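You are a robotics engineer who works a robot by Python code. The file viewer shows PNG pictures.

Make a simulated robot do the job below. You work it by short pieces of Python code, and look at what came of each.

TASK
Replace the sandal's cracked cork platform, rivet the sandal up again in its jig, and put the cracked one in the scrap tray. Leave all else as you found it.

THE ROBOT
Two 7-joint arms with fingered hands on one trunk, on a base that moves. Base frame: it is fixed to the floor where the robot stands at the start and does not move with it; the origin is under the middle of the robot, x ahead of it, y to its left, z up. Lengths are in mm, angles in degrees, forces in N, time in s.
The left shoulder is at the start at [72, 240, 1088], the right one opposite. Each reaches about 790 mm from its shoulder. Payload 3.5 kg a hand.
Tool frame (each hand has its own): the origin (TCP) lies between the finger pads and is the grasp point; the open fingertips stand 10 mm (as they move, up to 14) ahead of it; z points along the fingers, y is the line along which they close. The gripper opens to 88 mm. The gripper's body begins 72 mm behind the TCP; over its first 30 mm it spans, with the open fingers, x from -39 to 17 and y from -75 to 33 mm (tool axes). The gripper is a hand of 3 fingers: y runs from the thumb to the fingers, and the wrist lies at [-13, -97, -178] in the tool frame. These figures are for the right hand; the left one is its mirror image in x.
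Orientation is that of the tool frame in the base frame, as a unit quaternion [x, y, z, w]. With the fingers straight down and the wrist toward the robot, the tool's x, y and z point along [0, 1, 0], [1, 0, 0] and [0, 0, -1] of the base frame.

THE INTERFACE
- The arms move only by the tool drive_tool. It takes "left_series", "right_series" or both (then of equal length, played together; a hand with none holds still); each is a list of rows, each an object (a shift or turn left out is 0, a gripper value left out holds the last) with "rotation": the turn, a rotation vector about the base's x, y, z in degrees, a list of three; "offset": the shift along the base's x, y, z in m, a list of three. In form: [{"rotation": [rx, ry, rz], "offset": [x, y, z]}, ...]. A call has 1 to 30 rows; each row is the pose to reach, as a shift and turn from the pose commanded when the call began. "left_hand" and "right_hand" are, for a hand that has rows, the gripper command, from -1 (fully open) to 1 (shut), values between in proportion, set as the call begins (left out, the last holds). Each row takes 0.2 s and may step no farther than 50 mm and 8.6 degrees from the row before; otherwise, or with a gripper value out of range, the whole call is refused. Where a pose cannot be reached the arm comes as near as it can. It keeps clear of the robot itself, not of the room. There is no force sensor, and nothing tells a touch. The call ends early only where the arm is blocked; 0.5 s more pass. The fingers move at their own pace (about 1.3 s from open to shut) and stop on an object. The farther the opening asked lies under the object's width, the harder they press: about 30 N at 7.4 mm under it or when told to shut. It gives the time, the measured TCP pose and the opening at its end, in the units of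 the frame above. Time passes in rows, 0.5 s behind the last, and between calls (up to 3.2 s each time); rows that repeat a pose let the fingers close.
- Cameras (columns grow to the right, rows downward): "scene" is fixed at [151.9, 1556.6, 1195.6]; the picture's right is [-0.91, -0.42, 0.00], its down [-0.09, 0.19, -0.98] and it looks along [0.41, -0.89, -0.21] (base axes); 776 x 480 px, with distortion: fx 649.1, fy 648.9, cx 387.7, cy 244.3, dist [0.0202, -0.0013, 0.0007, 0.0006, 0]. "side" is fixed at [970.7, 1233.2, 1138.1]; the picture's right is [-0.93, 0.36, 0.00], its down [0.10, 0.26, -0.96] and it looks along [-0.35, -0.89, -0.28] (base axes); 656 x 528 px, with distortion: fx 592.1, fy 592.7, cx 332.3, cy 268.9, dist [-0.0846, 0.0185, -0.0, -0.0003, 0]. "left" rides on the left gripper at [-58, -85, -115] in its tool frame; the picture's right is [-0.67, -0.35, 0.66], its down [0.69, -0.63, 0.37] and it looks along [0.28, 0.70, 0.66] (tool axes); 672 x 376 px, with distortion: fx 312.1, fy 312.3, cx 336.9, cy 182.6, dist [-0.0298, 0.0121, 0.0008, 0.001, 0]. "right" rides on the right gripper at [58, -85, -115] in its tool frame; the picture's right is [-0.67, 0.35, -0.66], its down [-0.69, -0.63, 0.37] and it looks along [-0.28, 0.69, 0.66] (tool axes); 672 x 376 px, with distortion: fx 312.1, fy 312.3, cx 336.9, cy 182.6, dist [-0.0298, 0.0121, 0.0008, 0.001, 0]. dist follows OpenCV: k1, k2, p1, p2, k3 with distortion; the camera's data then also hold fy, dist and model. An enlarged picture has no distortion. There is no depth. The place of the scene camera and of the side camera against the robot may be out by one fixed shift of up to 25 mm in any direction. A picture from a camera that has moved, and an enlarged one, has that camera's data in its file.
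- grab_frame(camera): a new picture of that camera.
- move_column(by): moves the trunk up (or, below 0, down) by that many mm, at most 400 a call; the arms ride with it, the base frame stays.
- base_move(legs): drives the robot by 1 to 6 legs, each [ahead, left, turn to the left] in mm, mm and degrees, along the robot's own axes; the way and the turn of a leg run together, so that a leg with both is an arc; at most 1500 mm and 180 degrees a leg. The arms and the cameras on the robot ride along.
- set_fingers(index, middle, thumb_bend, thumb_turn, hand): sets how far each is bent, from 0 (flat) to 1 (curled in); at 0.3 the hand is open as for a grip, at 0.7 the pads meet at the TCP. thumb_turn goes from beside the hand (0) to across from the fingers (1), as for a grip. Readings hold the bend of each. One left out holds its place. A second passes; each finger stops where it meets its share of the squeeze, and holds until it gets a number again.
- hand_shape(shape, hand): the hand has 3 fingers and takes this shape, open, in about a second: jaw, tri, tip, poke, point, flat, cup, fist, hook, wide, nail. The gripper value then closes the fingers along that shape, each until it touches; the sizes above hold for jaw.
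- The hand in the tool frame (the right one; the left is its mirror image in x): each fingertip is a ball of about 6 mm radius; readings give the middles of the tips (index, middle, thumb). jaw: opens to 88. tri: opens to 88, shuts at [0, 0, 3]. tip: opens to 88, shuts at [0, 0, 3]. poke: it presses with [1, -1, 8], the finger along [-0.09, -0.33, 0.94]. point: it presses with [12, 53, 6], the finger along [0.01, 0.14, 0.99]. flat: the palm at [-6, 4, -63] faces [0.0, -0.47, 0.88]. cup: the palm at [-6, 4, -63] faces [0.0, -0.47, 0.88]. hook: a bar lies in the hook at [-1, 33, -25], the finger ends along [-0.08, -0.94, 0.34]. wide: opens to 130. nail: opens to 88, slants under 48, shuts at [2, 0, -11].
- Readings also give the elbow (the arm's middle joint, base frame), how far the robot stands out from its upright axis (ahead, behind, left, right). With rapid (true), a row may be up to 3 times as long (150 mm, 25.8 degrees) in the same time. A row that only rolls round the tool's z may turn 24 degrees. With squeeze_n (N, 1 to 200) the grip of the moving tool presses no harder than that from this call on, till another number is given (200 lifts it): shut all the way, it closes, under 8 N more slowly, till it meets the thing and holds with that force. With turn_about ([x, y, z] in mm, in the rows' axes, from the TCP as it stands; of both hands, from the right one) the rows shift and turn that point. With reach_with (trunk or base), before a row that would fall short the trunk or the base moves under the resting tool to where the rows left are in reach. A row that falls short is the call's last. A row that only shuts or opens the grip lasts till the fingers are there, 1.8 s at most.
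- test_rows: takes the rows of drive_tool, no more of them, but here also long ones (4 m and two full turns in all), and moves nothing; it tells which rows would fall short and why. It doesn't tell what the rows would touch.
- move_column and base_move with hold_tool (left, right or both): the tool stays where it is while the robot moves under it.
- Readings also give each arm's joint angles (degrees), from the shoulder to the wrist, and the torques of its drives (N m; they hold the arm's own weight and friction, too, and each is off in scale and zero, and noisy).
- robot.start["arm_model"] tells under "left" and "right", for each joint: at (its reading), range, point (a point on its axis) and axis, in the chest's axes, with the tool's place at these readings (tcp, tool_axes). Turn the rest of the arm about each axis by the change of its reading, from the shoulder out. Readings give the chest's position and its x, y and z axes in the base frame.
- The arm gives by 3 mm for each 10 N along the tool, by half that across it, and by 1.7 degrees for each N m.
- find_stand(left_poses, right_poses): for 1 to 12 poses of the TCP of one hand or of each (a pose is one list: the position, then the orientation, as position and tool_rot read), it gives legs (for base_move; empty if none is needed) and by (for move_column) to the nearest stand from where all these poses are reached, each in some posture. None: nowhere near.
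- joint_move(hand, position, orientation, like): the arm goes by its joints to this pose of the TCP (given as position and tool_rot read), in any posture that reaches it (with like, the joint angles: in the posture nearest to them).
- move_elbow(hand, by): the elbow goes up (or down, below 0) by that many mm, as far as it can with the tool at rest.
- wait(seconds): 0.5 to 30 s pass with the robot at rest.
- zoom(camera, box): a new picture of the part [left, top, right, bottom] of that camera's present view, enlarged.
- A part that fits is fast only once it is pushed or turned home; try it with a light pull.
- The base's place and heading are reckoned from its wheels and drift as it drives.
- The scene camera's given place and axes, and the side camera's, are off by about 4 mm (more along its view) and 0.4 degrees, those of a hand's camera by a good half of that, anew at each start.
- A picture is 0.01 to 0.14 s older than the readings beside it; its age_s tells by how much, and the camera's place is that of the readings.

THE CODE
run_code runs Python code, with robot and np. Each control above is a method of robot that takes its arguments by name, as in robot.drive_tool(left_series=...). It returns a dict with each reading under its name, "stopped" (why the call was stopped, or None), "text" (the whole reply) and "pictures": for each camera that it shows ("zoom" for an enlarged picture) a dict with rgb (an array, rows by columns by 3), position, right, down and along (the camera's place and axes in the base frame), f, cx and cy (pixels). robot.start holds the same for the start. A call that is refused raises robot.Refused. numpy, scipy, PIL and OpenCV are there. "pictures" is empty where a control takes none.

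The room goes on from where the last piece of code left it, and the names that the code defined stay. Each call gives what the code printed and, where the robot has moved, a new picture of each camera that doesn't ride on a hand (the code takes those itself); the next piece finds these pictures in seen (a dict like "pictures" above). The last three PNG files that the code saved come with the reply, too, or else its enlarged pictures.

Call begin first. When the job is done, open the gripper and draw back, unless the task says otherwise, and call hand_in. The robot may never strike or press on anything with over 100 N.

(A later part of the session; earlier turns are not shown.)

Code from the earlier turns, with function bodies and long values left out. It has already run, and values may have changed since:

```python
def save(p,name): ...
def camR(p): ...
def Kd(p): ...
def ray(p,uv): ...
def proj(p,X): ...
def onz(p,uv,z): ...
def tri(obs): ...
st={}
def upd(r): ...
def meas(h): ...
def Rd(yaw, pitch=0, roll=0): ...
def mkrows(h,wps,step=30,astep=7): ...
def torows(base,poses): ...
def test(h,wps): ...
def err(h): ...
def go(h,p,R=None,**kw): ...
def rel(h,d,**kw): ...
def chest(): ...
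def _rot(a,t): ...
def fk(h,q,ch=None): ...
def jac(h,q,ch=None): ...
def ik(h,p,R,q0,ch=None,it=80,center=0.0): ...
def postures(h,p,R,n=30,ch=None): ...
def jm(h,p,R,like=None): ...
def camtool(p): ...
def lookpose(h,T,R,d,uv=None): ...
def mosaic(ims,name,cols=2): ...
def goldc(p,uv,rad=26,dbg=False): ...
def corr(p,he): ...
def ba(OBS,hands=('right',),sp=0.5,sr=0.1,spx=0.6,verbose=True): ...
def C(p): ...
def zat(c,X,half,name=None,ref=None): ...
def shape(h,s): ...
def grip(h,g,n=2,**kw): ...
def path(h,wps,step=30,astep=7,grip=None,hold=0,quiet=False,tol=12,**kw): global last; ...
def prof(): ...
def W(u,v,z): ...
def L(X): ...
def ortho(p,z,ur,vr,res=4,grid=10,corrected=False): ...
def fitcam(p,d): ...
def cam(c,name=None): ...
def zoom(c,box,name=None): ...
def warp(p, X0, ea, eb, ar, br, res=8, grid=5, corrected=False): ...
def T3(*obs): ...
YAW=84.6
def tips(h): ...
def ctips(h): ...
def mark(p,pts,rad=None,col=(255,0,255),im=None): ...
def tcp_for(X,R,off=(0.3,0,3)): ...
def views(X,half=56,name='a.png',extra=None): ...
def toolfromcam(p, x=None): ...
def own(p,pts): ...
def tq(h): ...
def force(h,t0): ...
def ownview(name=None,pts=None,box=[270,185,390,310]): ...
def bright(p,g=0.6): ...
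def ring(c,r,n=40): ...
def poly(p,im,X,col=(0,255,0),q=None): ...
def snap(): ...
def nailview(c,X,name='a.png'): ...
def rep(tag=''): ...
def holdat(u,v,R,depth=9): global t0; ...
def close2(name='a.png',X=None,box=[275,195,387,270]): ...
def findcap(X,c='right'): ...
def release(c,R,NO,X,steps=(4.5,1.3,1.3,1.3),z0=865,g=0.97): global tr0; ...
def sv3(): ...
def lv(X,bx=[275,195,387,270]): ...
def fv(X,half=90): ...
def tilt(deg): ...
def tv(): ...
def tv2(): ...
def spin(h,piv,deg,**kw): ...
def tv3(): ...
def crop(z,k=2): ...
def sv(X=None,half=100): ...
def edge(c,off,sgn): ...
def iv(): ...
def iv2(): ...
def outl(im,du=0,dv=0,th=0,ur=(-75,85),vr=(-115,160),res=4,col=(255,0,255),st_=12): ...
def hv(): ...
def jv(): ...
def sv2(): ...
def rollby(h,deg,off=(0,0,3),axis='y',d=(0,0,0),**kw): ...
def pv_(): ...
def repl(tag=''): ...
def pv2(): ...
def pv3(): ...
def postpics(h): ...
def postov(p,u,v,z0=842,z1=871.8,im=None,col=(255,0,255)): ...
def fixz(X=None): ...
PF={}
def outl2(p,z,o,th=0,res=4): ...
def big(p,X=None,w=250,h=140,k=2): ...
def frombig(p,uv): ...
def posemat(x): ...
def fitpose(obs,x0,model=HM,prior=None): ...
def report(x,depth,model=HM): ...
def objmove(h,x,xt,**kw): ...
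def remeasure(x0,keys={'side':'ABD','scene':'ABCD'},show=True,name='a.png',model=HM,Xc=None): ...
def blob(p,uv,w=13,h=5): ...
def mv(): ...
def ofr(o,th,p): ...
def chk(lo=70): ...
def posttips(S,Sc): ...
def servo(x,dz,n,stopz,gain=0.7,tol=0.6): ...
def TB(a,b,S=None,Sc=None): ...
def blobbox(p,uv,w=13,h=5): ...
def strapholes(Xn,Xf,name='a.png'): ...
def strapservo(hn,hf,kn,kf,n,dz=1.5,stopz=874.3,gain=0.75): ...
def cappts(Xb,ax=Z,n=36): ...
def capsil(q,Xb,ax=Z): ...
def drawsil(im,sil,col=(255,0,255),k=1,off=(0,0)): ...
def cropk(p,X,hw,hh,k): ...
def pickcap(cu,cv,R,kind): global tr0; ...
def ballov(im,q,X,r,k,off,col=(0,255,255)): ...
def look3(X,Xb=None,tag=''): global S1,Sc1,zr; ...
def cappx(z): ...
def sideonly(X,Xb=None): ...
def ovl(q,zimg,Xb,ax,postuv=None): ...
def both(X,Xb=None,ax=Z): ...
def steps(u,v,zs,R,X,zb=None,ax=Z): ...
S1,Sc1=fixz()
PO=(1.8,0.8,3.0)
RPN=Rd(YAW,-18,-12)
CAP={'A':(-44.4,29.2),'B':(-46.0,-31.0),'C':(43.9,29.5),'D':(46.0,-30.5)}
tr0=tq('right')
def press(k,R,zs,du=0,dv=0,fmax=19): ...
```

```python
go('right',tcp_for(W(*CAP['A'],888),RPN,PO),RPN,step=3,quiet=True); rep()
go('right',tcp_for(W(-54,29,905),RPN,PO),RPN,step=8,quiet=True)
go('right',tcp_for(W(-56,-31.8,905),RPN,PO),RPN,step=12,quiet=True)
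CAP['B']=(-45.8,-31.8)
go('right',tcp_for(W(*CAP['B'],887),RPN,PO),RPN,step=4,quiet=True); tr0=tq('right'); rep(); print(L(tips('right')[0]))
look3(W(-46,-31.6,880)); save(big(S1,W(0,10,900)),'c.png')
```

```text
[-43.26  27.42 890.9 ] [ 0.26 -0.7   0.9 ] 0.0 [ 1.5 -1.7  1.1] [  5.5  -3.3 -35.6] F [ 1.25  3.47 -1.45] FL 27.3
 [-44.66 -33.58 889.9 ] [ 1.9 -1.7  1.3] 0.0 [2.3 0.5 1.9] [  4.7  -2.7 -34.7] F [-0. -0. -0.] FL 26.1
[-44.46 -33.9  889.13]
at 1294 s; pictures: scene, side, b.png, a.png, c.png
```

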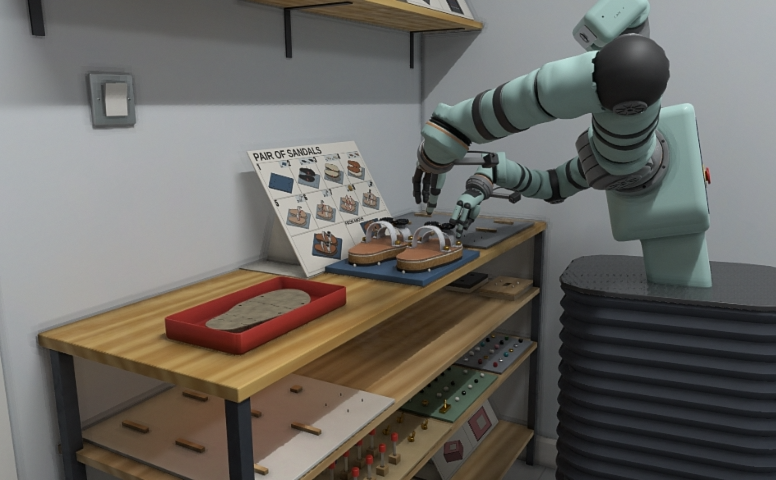

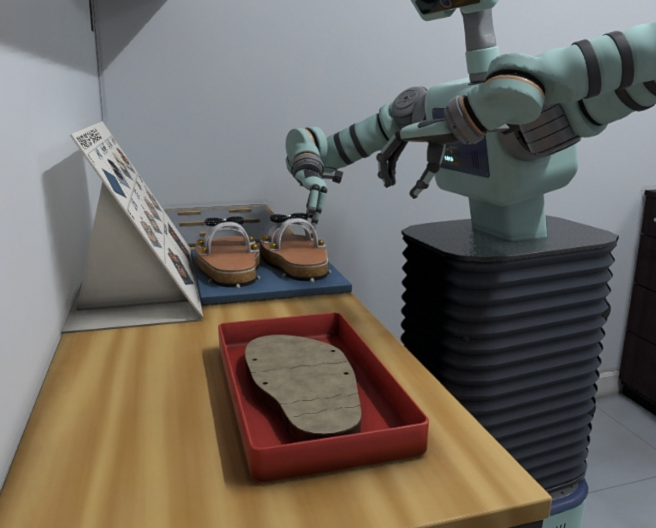

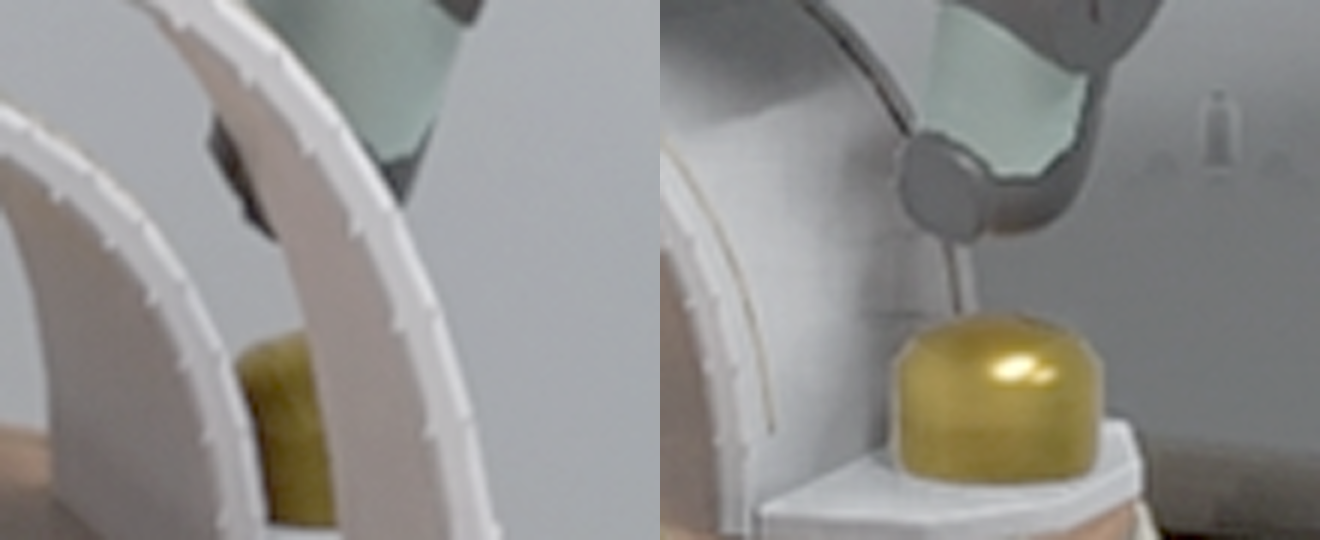

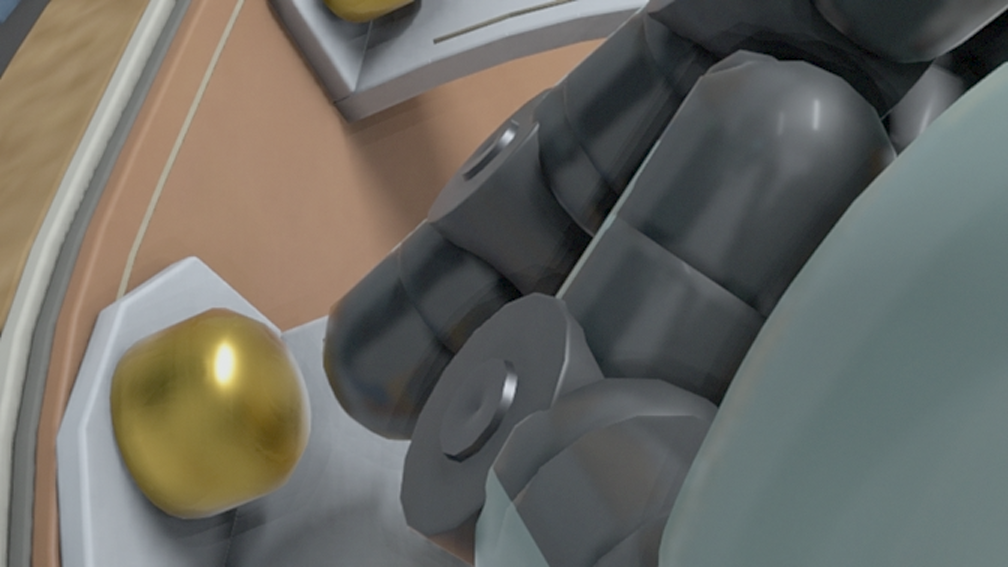

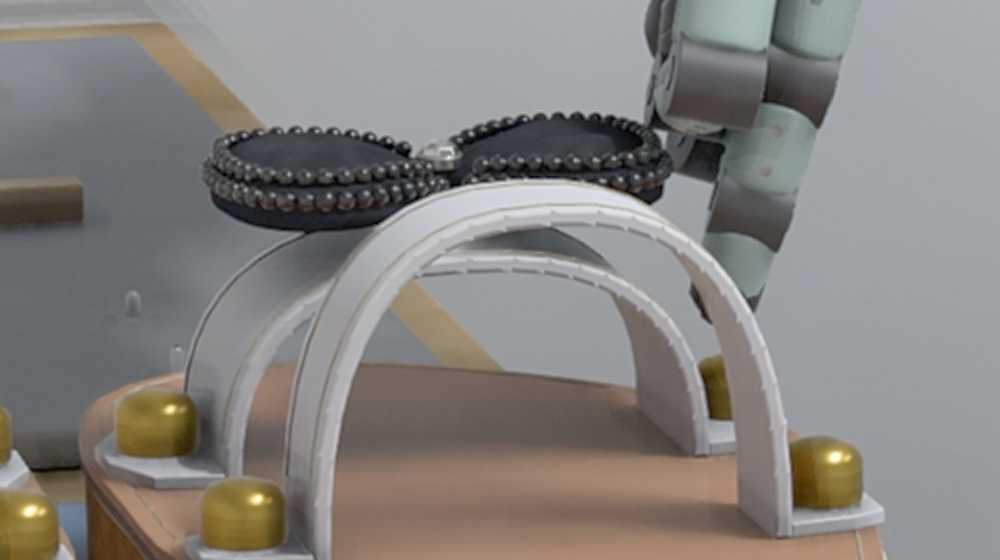

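```python
RPB=Rd(YAW,-18,-20)
CAP['B']=(-46.2,-31.6)
go('right',tcp_for(W(*CAP['B'],887),RPB,PO),RPB,step=4,astep=3,quiet=True); tr0=tq('right'); rep(); print(L(tips('right')[0]))
press('B',RPB,(882,879,876.5,874.5),du=0.3)
S1,Sc1=fixz(); mosaic([big(S1,W(0,10,900)),big(Sc1,W(0,0,900))],'c.png',cols=1)
```

```text
[-45.53 -33.42 890.02] [ 1.35  0.16 -1.22] 0.0 [2.3 0.5 1.9] [  4.7  -2.7 -34.7] F [-0. -0. -0.] FL 26.5
[-45.73 -31.87 886.51]
 [-45.23 -33.42 885.02] [-0.95  0.19  0.38] 0.0 [1.8 2.7 3.3] [  4.7  -2.7 -34.7] F [ 0.19  1.58 -0.07] FL 26.6
 [-45.23 -33.42 882.02] [-0.65 -1.11  1.98] 0.0 [ 1.8 -0.4  3.4] [  4.9  -3.3 -34.9] F [1.36 2.19 3.44] FL 27.2
 [-45.23 -33.42 879.52] [-0.25  0.29  4.48] 0.0 [2.1 1.2 3.1] [  5.8  -2.2 -35.2] F [1.17 1.27 6.37] FL 25.7
 [-45.23 -33.42 877.52] [-0.55  0.69  6.28] 0.0 [2.1 1.2 3.1] [  5.8  -2.2 -35.2] F [2.27 6.29 9.03] FL 27.9
at 1302 s; pictures: scene, side, a.png, c.png
```

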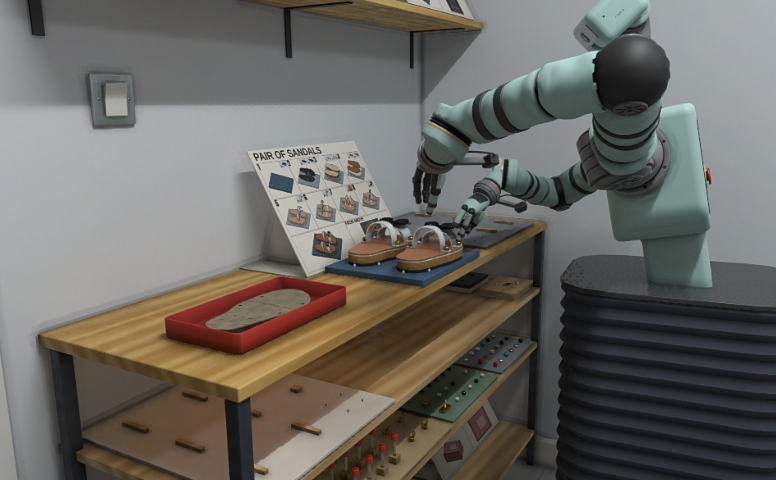

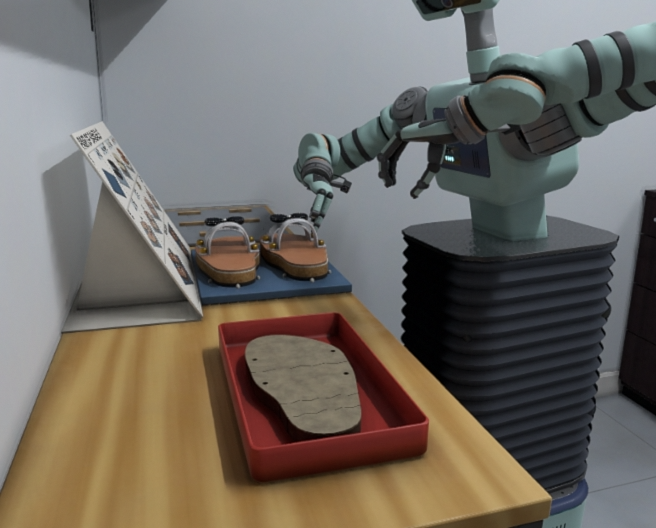

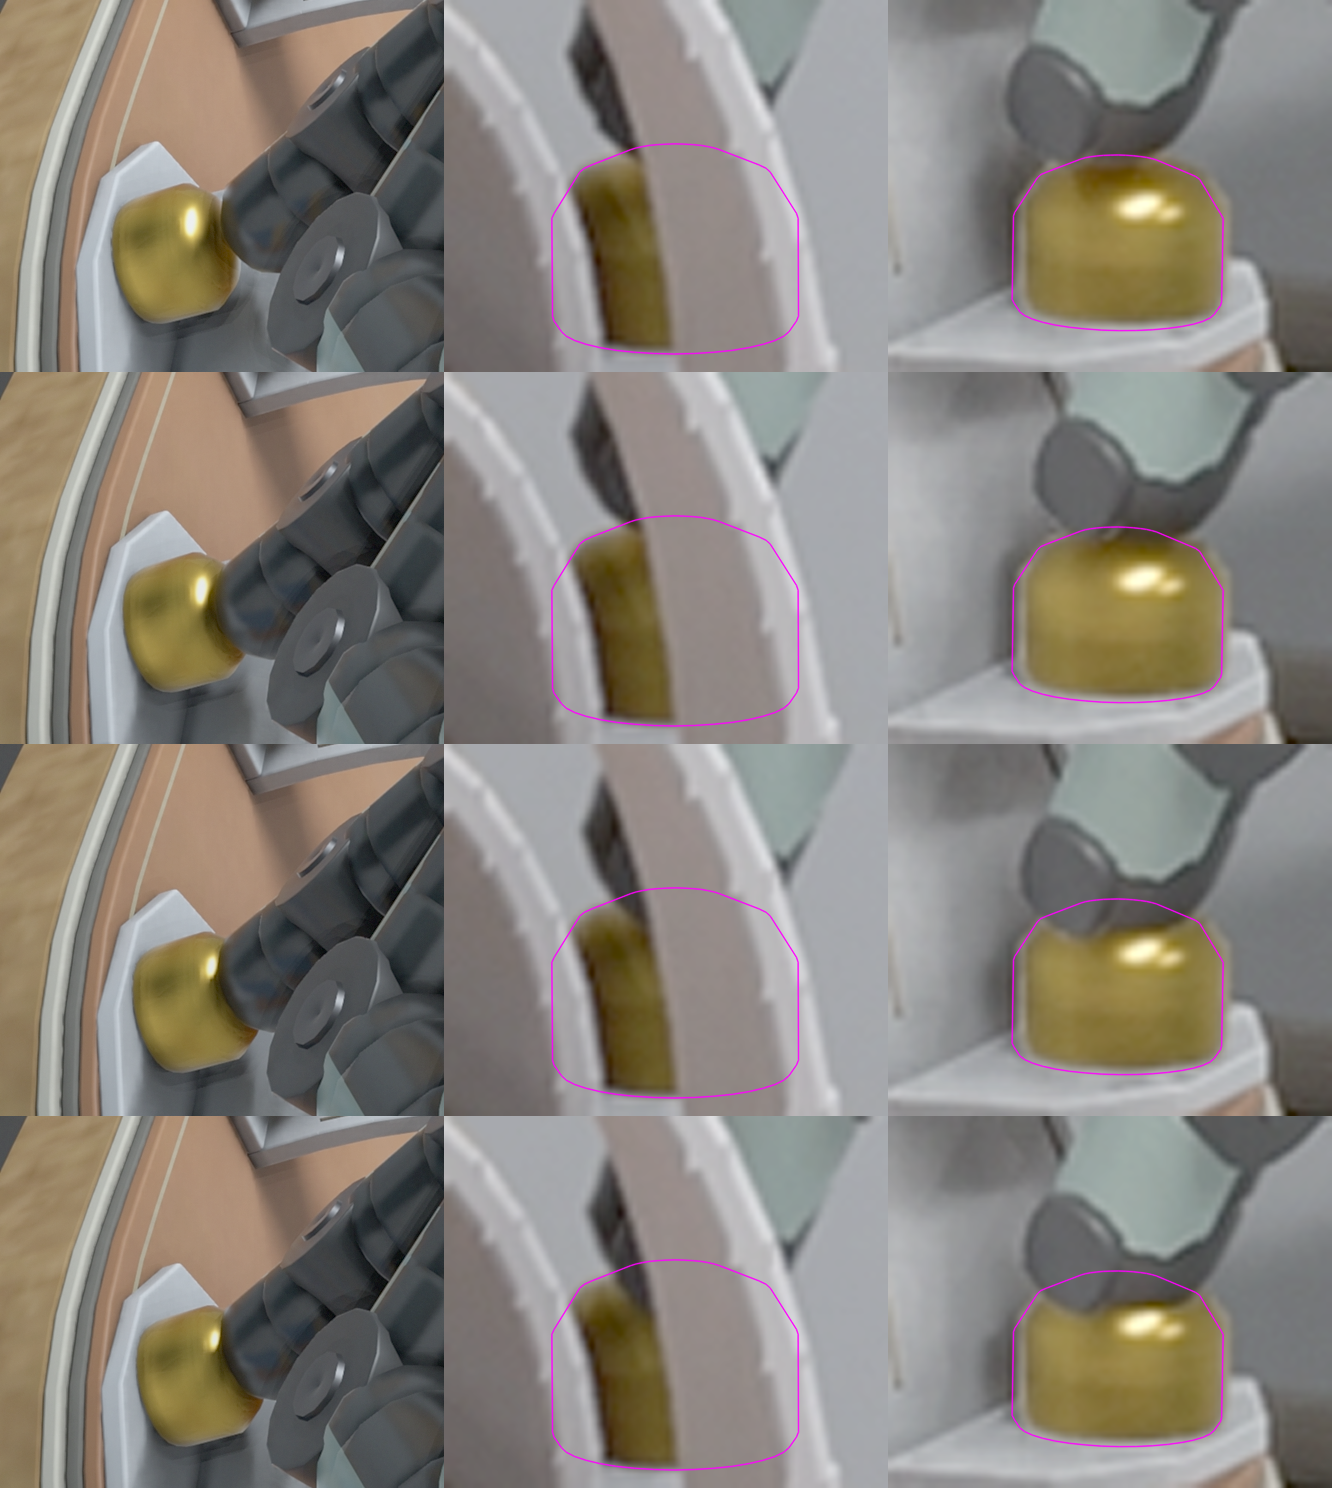

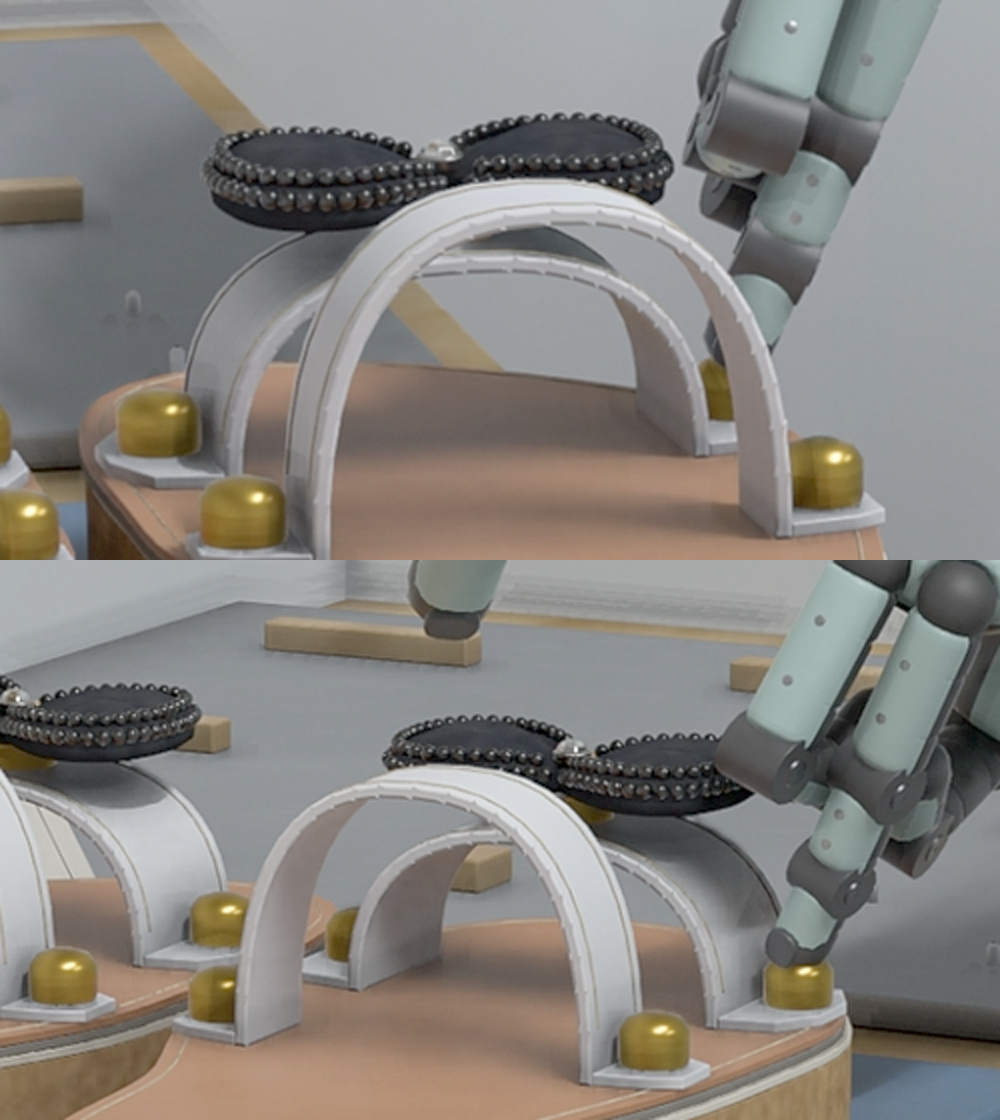

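```python
press('B',RPB,(872.7,871,869.5),du=0.8,dv=-1.2,fmax=16)
```

```text
[-44.73 -34.62 875.72] [-1.03  1.53  7.88] 0.0 [-0.1  2.4  3.1] [  5.8  -2.2 -35.2] F [ 2.39  9.58 10.25] FL 27.1
 [-44.73 -34.62 874.02] [-1.93  3.03  8.58] 0.0 [-0.1  2.4  3.1] [  5.8  -2.2 -35.2] F [ 2.44 10.36 13.52] FL 27.4
 [-44.73 -34.62 872.52] [-0.93  2.03 10.58] 0.0 [-0.1  2.4  3.1] [  5.8  -2.2 -35.2] F [ 2.   10.3  17.18] FL 27.7
at 1307 s; pictures: scene, side, a.png
```

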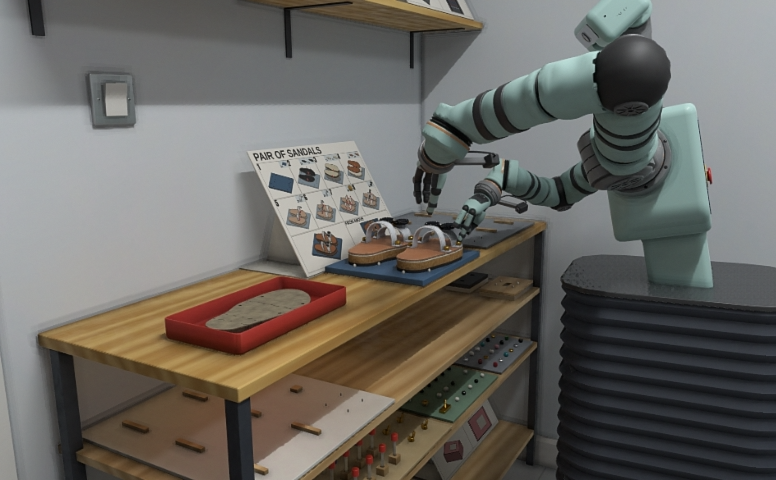

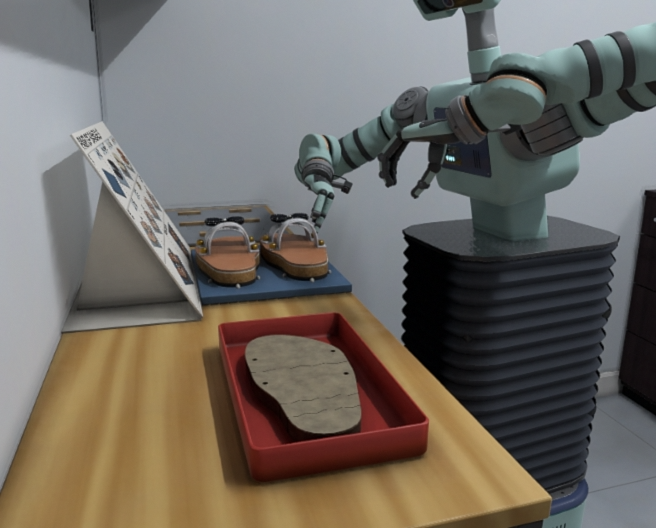

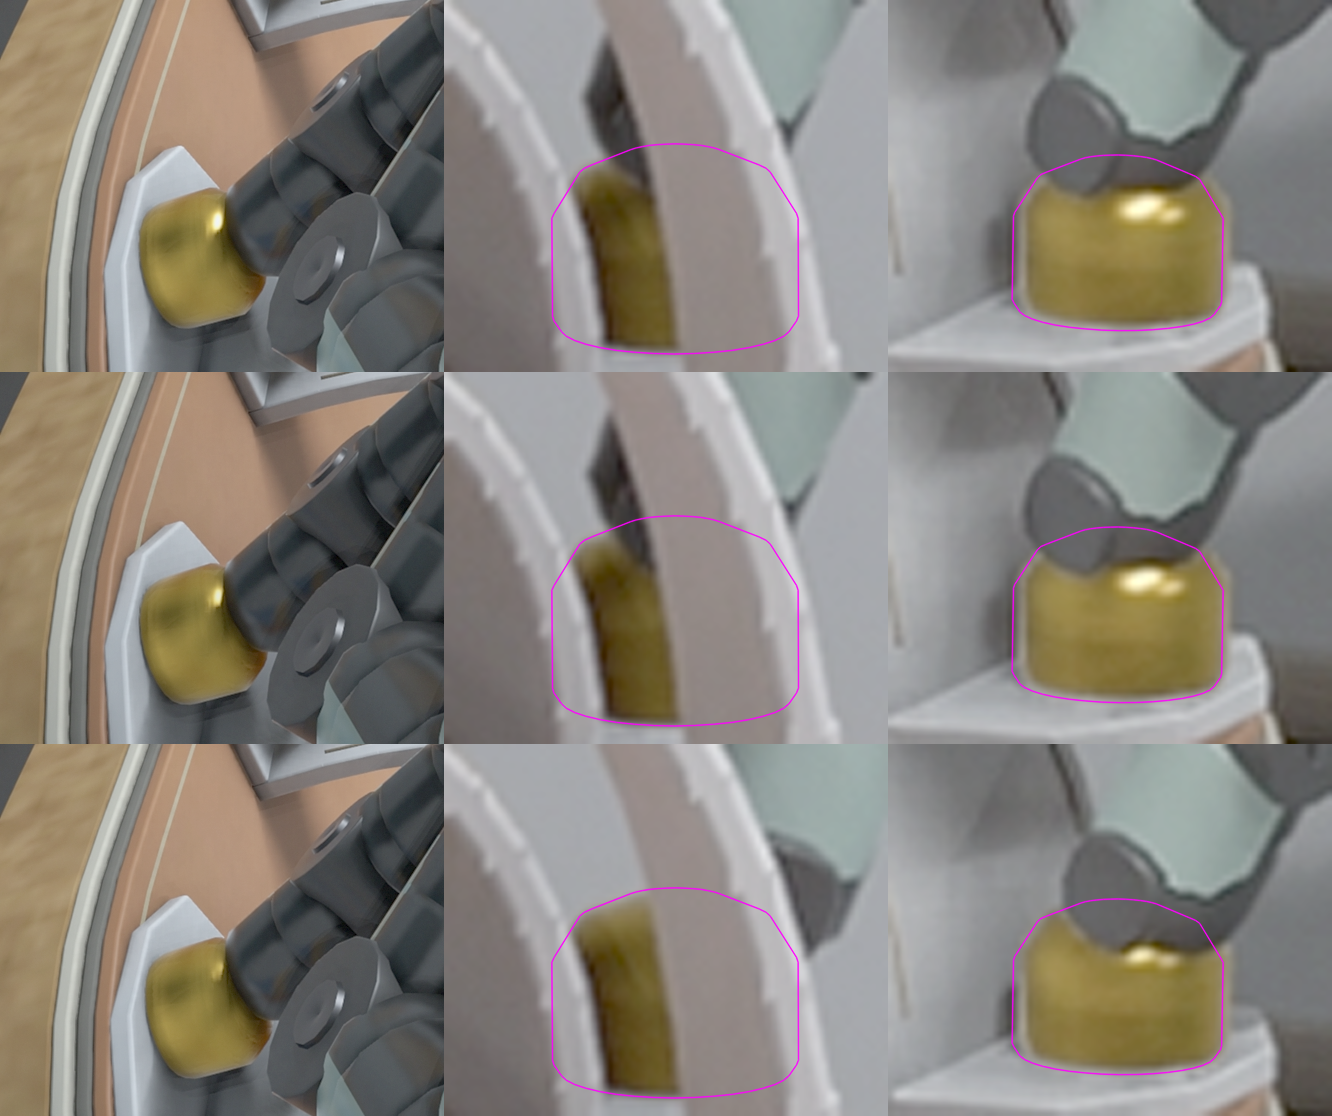

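```python
go('right',tcp_for(W(-47.5,-31.6,892),RPB,PO),RPB,step=8,quiet=True); rep()
go('right',tcp_for(W(-58,-31.6,935),RPB,PO),RPB,step=12,quiet=True)
S1,Sc1=fixz(); mosaic([big(S1,W(0,10,880)),big(Sc1,W(0,10,880))],'c.png',cols=1)
print(st['right_fingertips'])
```

```text
[-46.83 -33.42 895.02] [ 0.15 -0.66  0.58] 0.0 [ 2.9 -2.   1.9] [  4.9  -3.4 -35.5] F [-0.49 -0.07  0.44] FL 27.4
[[1.8, 1.4, 3.2], [-7.3, -2.1, -39.7], [5.6, -2.0, -34.8]]
at 1311 s; pictures: scene, side, c.png
```

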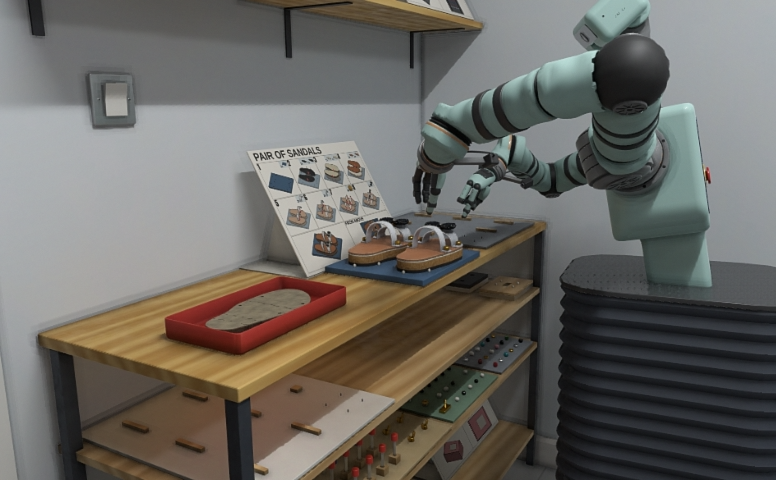

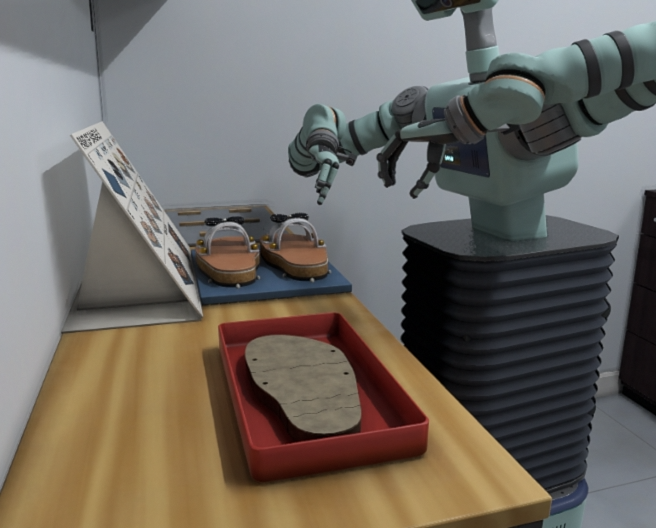

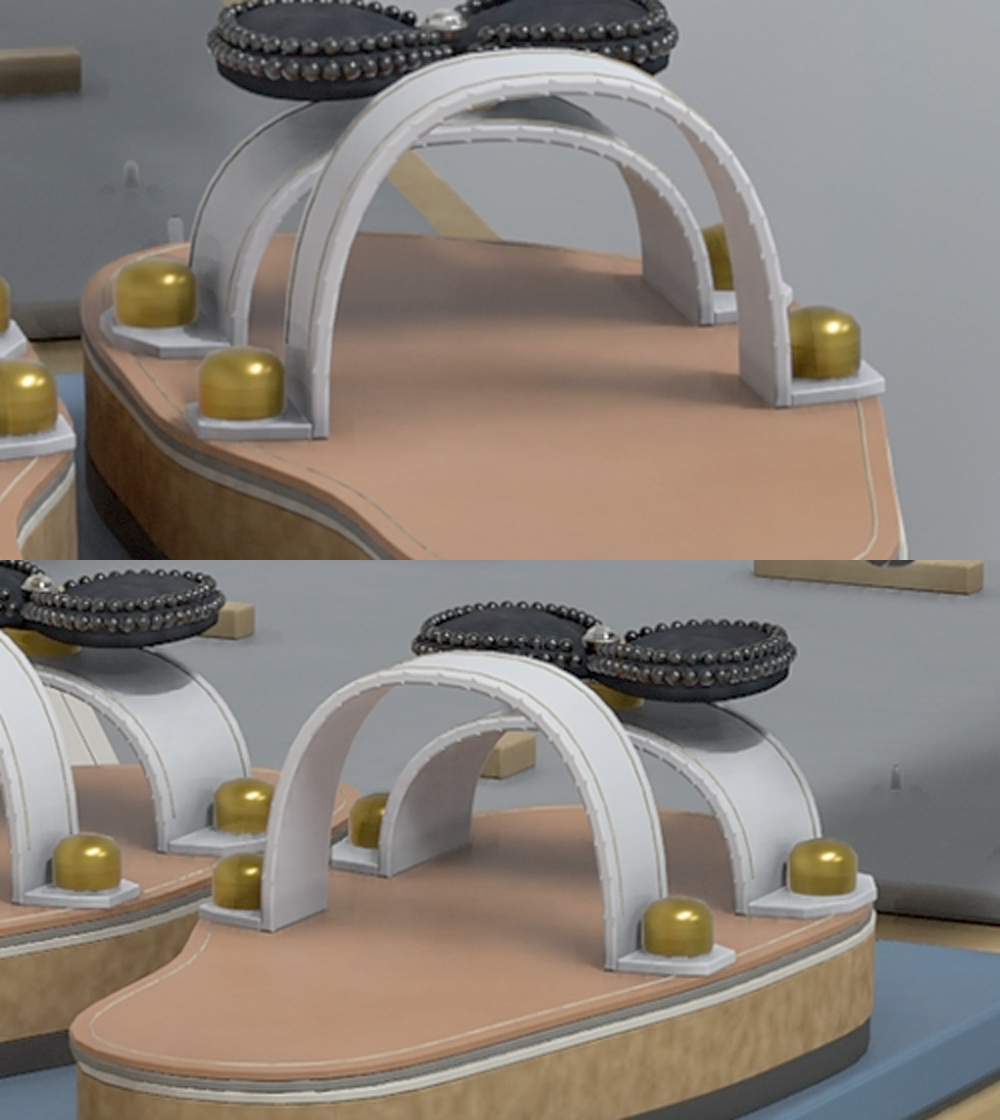

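```python
RPF=Rd(YAW,-18,10)
go('right',tcp_for(W(-50,-20,960),RPB,PO),RPB,step=15,quiet=True)
go('right',tcp_for(W(52,29,960),RPF,PO),RPF,step=15,astep=5); print(st['right_joint angles'])
CAP['C']=(43.8,28.8)
go('right',tcp_for(W(50,29,905),RPF,PO),RPF,step=10,quiet=True)
go('right',tcp_for(W(*CAP['C'],887),RPF,PO),RPF,step=4,quiet=True); tr0=tq('right'); rep(); print(L(tips('right')[0]))
look3(W(43.9,28.8,880)); mosaic([big(S1,W(20,10,900)),big(Sc1,W(20,0,900))],'c.png',cols=1)
```

```text
right at [717.2 250.8 963.3] err [-0.36 -0.12  1.03] [0.16 0.03 0.08] w 0.0
[79.2, 31.3, -42.8, 76.6, 126.5, -78.1, -11.2]
 [ 46.09  27.22 889.27] [-0.28  0.91 -1.07] 0.0 [1.8 1.4 3.2] [  5.6  -2.  -34.8] F [-0. -0. -0.] FL 26.3
[ 43.41  30.32 885.93]
at 1317 s; pictures: scene, side, b.png, a.png, c.png
```

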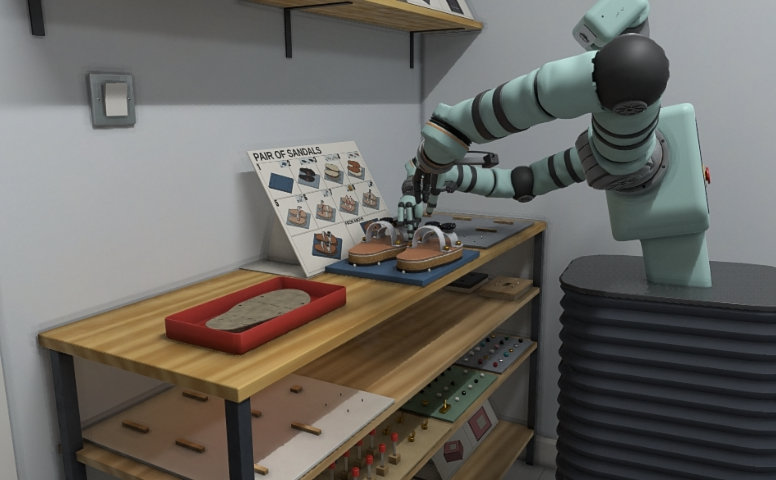

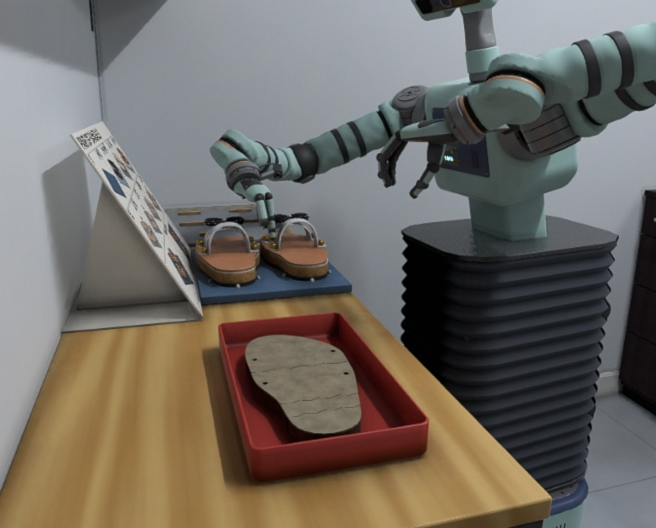

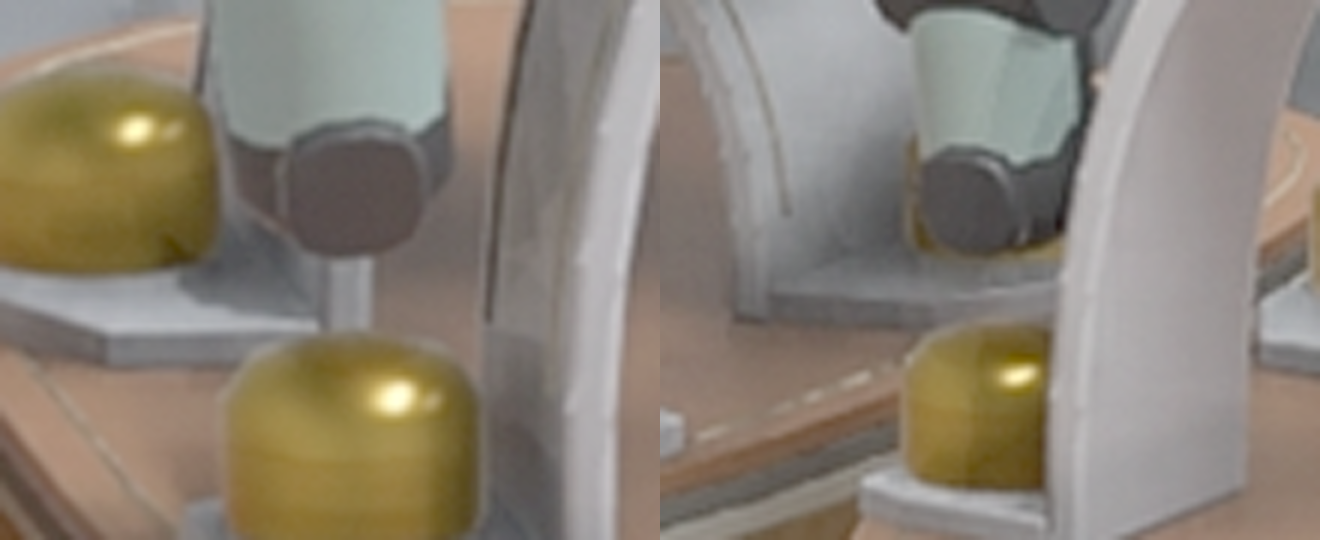

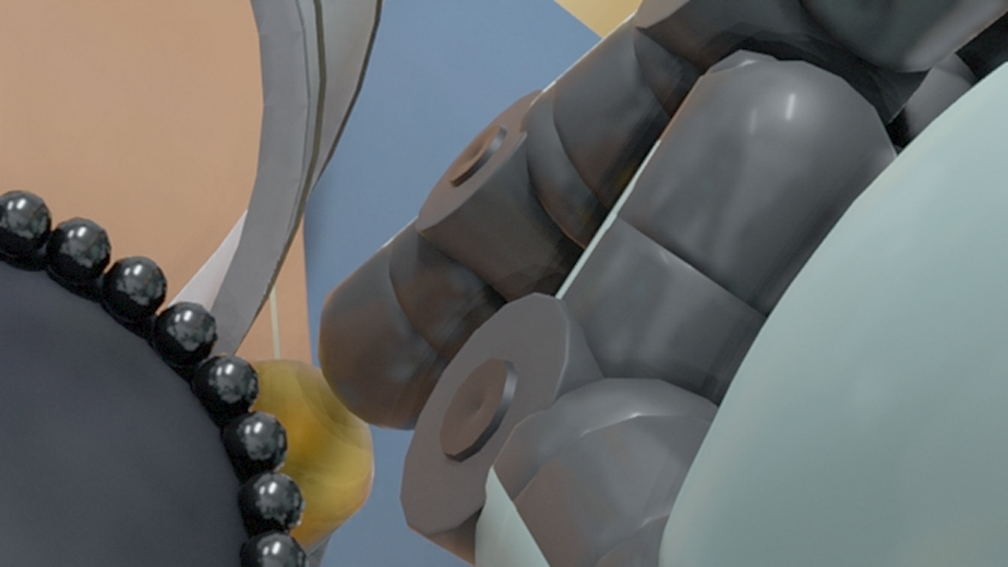

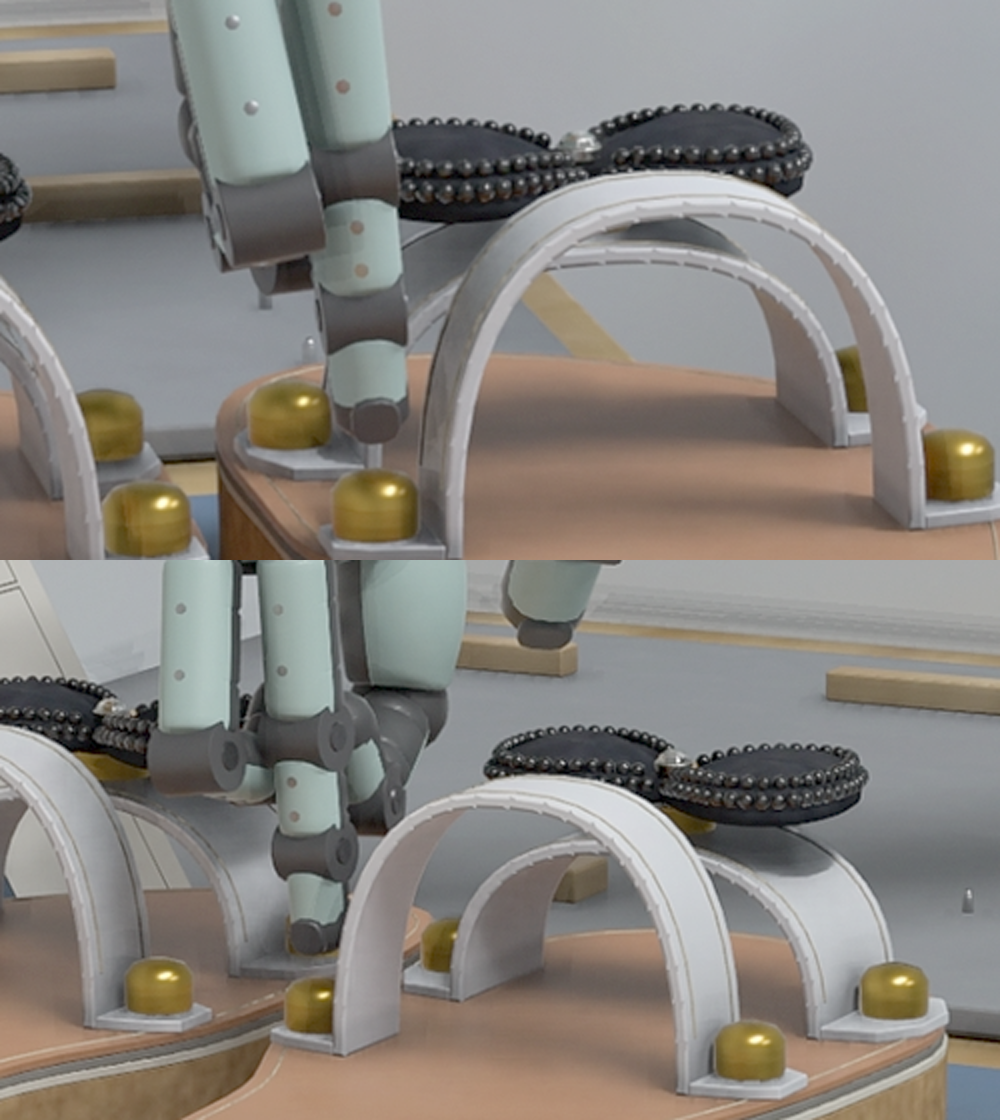

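```python
press('C',RPF,(882,879,876.5,874.5,872.8,871.3),du=-0.5,dv=-0.3,fmax=14.5)
go('right',tcp_for(W(44,28.8,890),RPF,PO),RPF,step=5,quiet=True); rep()
```

```text
[ 45.59  26.92 884.27] [ 0.15 -0.44  0.93] 0.0 [1.8 1.4 3.2] [  5.6  -2.  -34.8] F [ 1.42  2.77 -0.8 ] FL 25.8
 [ 45.59  26.92 881.27] [-1.35  0.36  3.13] 0.0 [1.8 1.4 3.2] [  5.6  -2.  -34.8] F [0.81 1.23 4.32] FL 28.3
 [ 45.59  26.92 878.77] [-0.95  0.56  5.73] 0.0 [1.8 1.4 3.2] [  5.6  -2.  -34.8] F [0.35 2.44 8.42] FL 27.1
 [ 45.59  26.92 876.77] [ 0.25 -0.44  6.23] 0.0 [2.  0.3 3.6] [  4.3  -3.5 -35.7] F [ 1.88  1.73 12.64] FL 27.6
 [ 45.59  26.92 875.07] [ 0.15 -0.94  7.83] 0.0 [1.9 0.9 2.8] [  4.3  -3.5 -35.7] F [ 3.84  4.38 13.29] FL 26.2
 [ 45.59  26.92 873.57] [1.25 0.06 8.23] 0.0 [1.9 0.9 2.8] [  4.7  -2.  -35.5] F [ 3.69  3.29 16.72] FL 27.1
 [ 46.29  27.22 892.27] [-0.28  1.02  0.03] 0.0 [ 2.3 -1.7  1.7] [  5.2  -3.4 -35.2] F [0.01 0.24 0.34] FL 27.7
at 1324 s; pictures: scene, side, a.png
```

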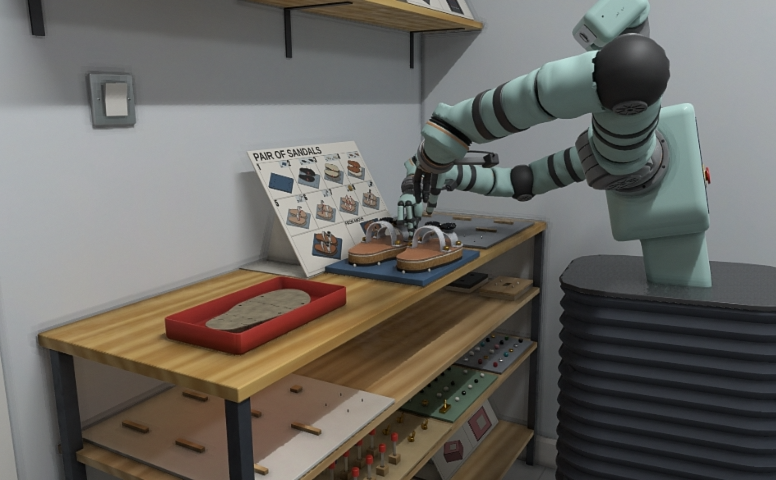

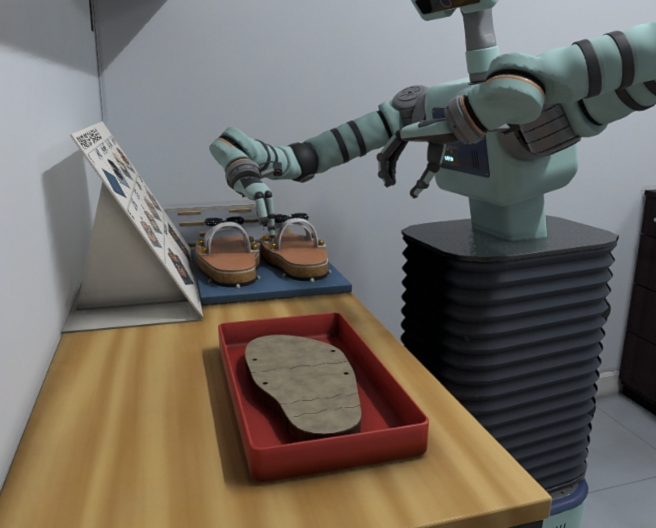

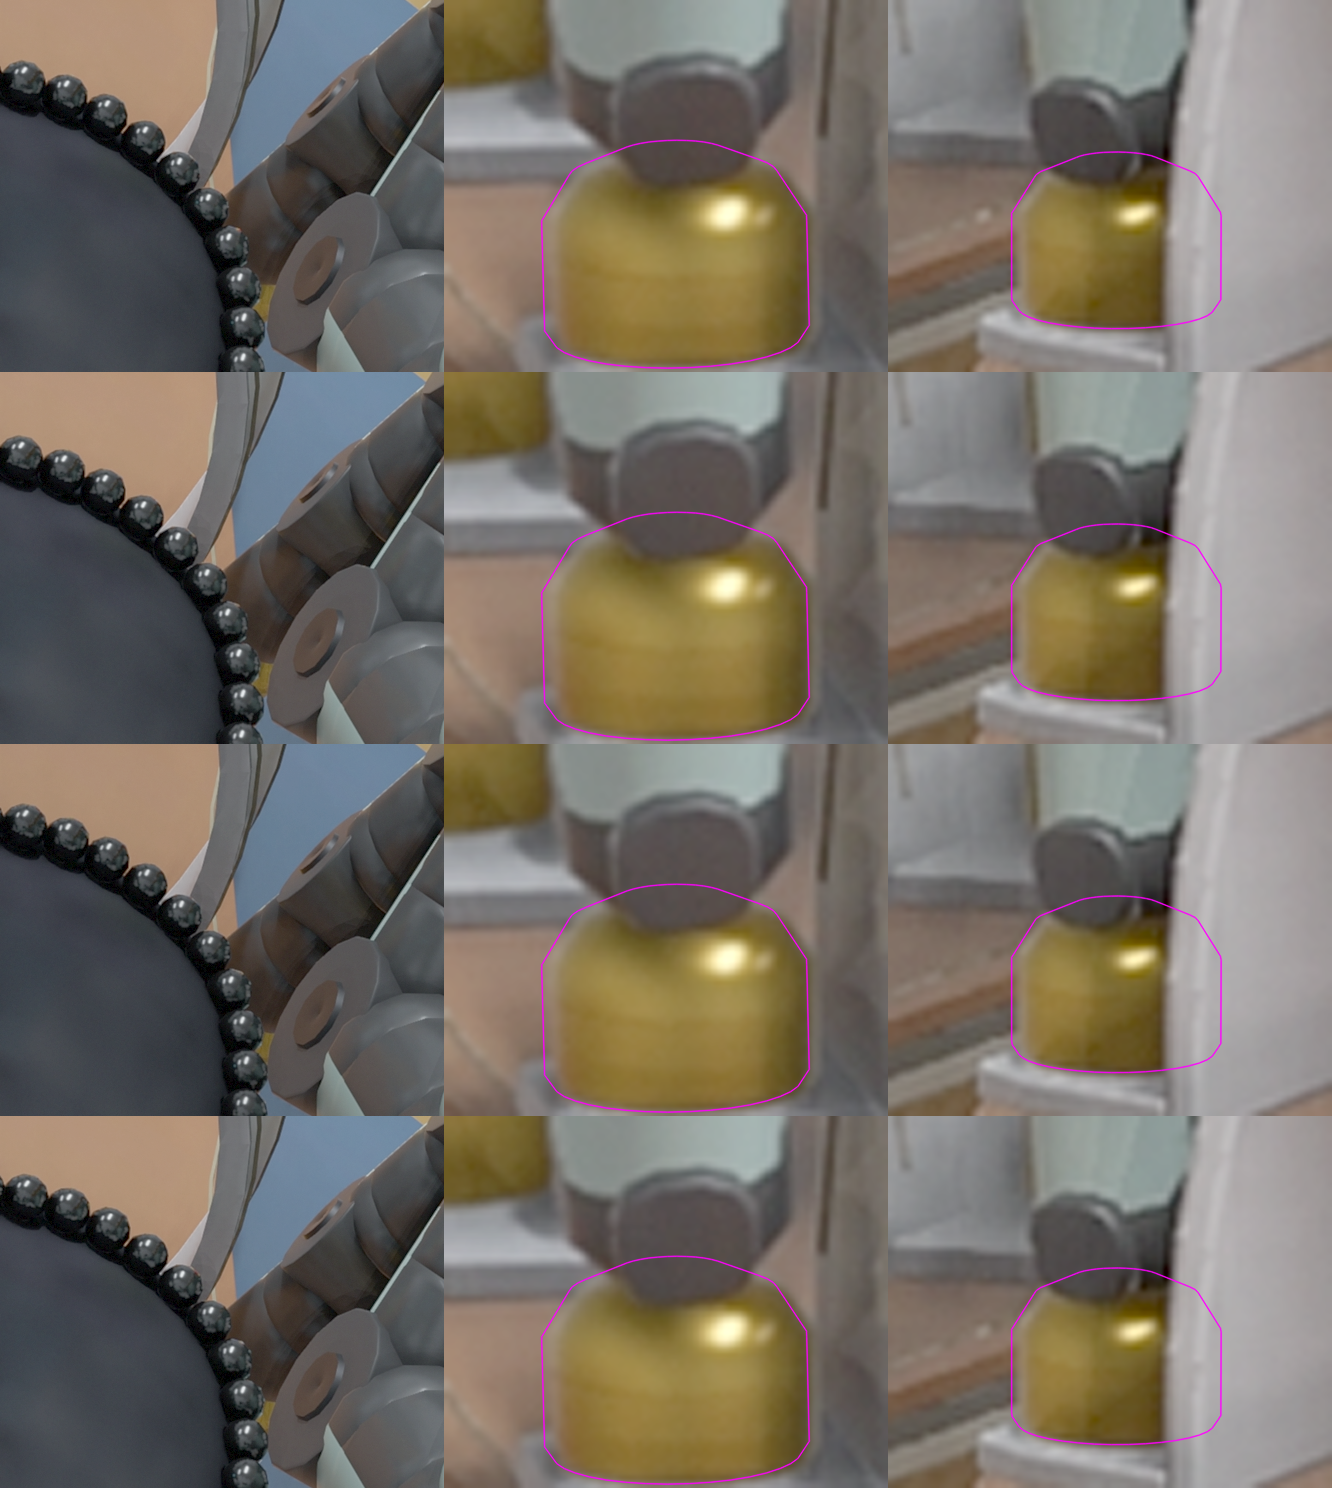

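```python
RPD=Rd(YAW,-18,15)
go('right',tcp_for(W(52,28.8,925),RPF,PO),RPF,step=10,quiet=True)
go('right',tcp_for(W(52,-31.5,925),RPD,PO),RPD,step=12,astep=3,quiet=True); print(st['right_joint angles'])
CAP['D']=(45.6,-31.3)
go('right',tcp_for(W(48,-31.3,900),RPD,PO),RPD,step=6,quiet=True)
go('right',tcp_for(W(*CAP['D'],888),RPD,PO),RPD,step=4,quiet=True); tr0=tq('right'); rep(); print(L(tips('right')[0]))
look3(W(46,-31,880)); mosaic([big(S1,W(20,0,900)),big(Sc1,W(20,0,900))],'c.png',cols=1)
```

```text
[72.1, 36.3, -40.3, 76.9, 134.2, -84.6, -15.1]
 [ 48.12 -32.81 890.07] [-0.04 -1.04 -0.47] 0.0 [ 3.5 -2.   2.2] [  4.3  -3.2 -34.6] F [-0. -0. -0.] FL 24.9
[ 44.22 -35.38 887.83]
at 1329 s; pictures: scene, side, b.png, a.png, c.png
```

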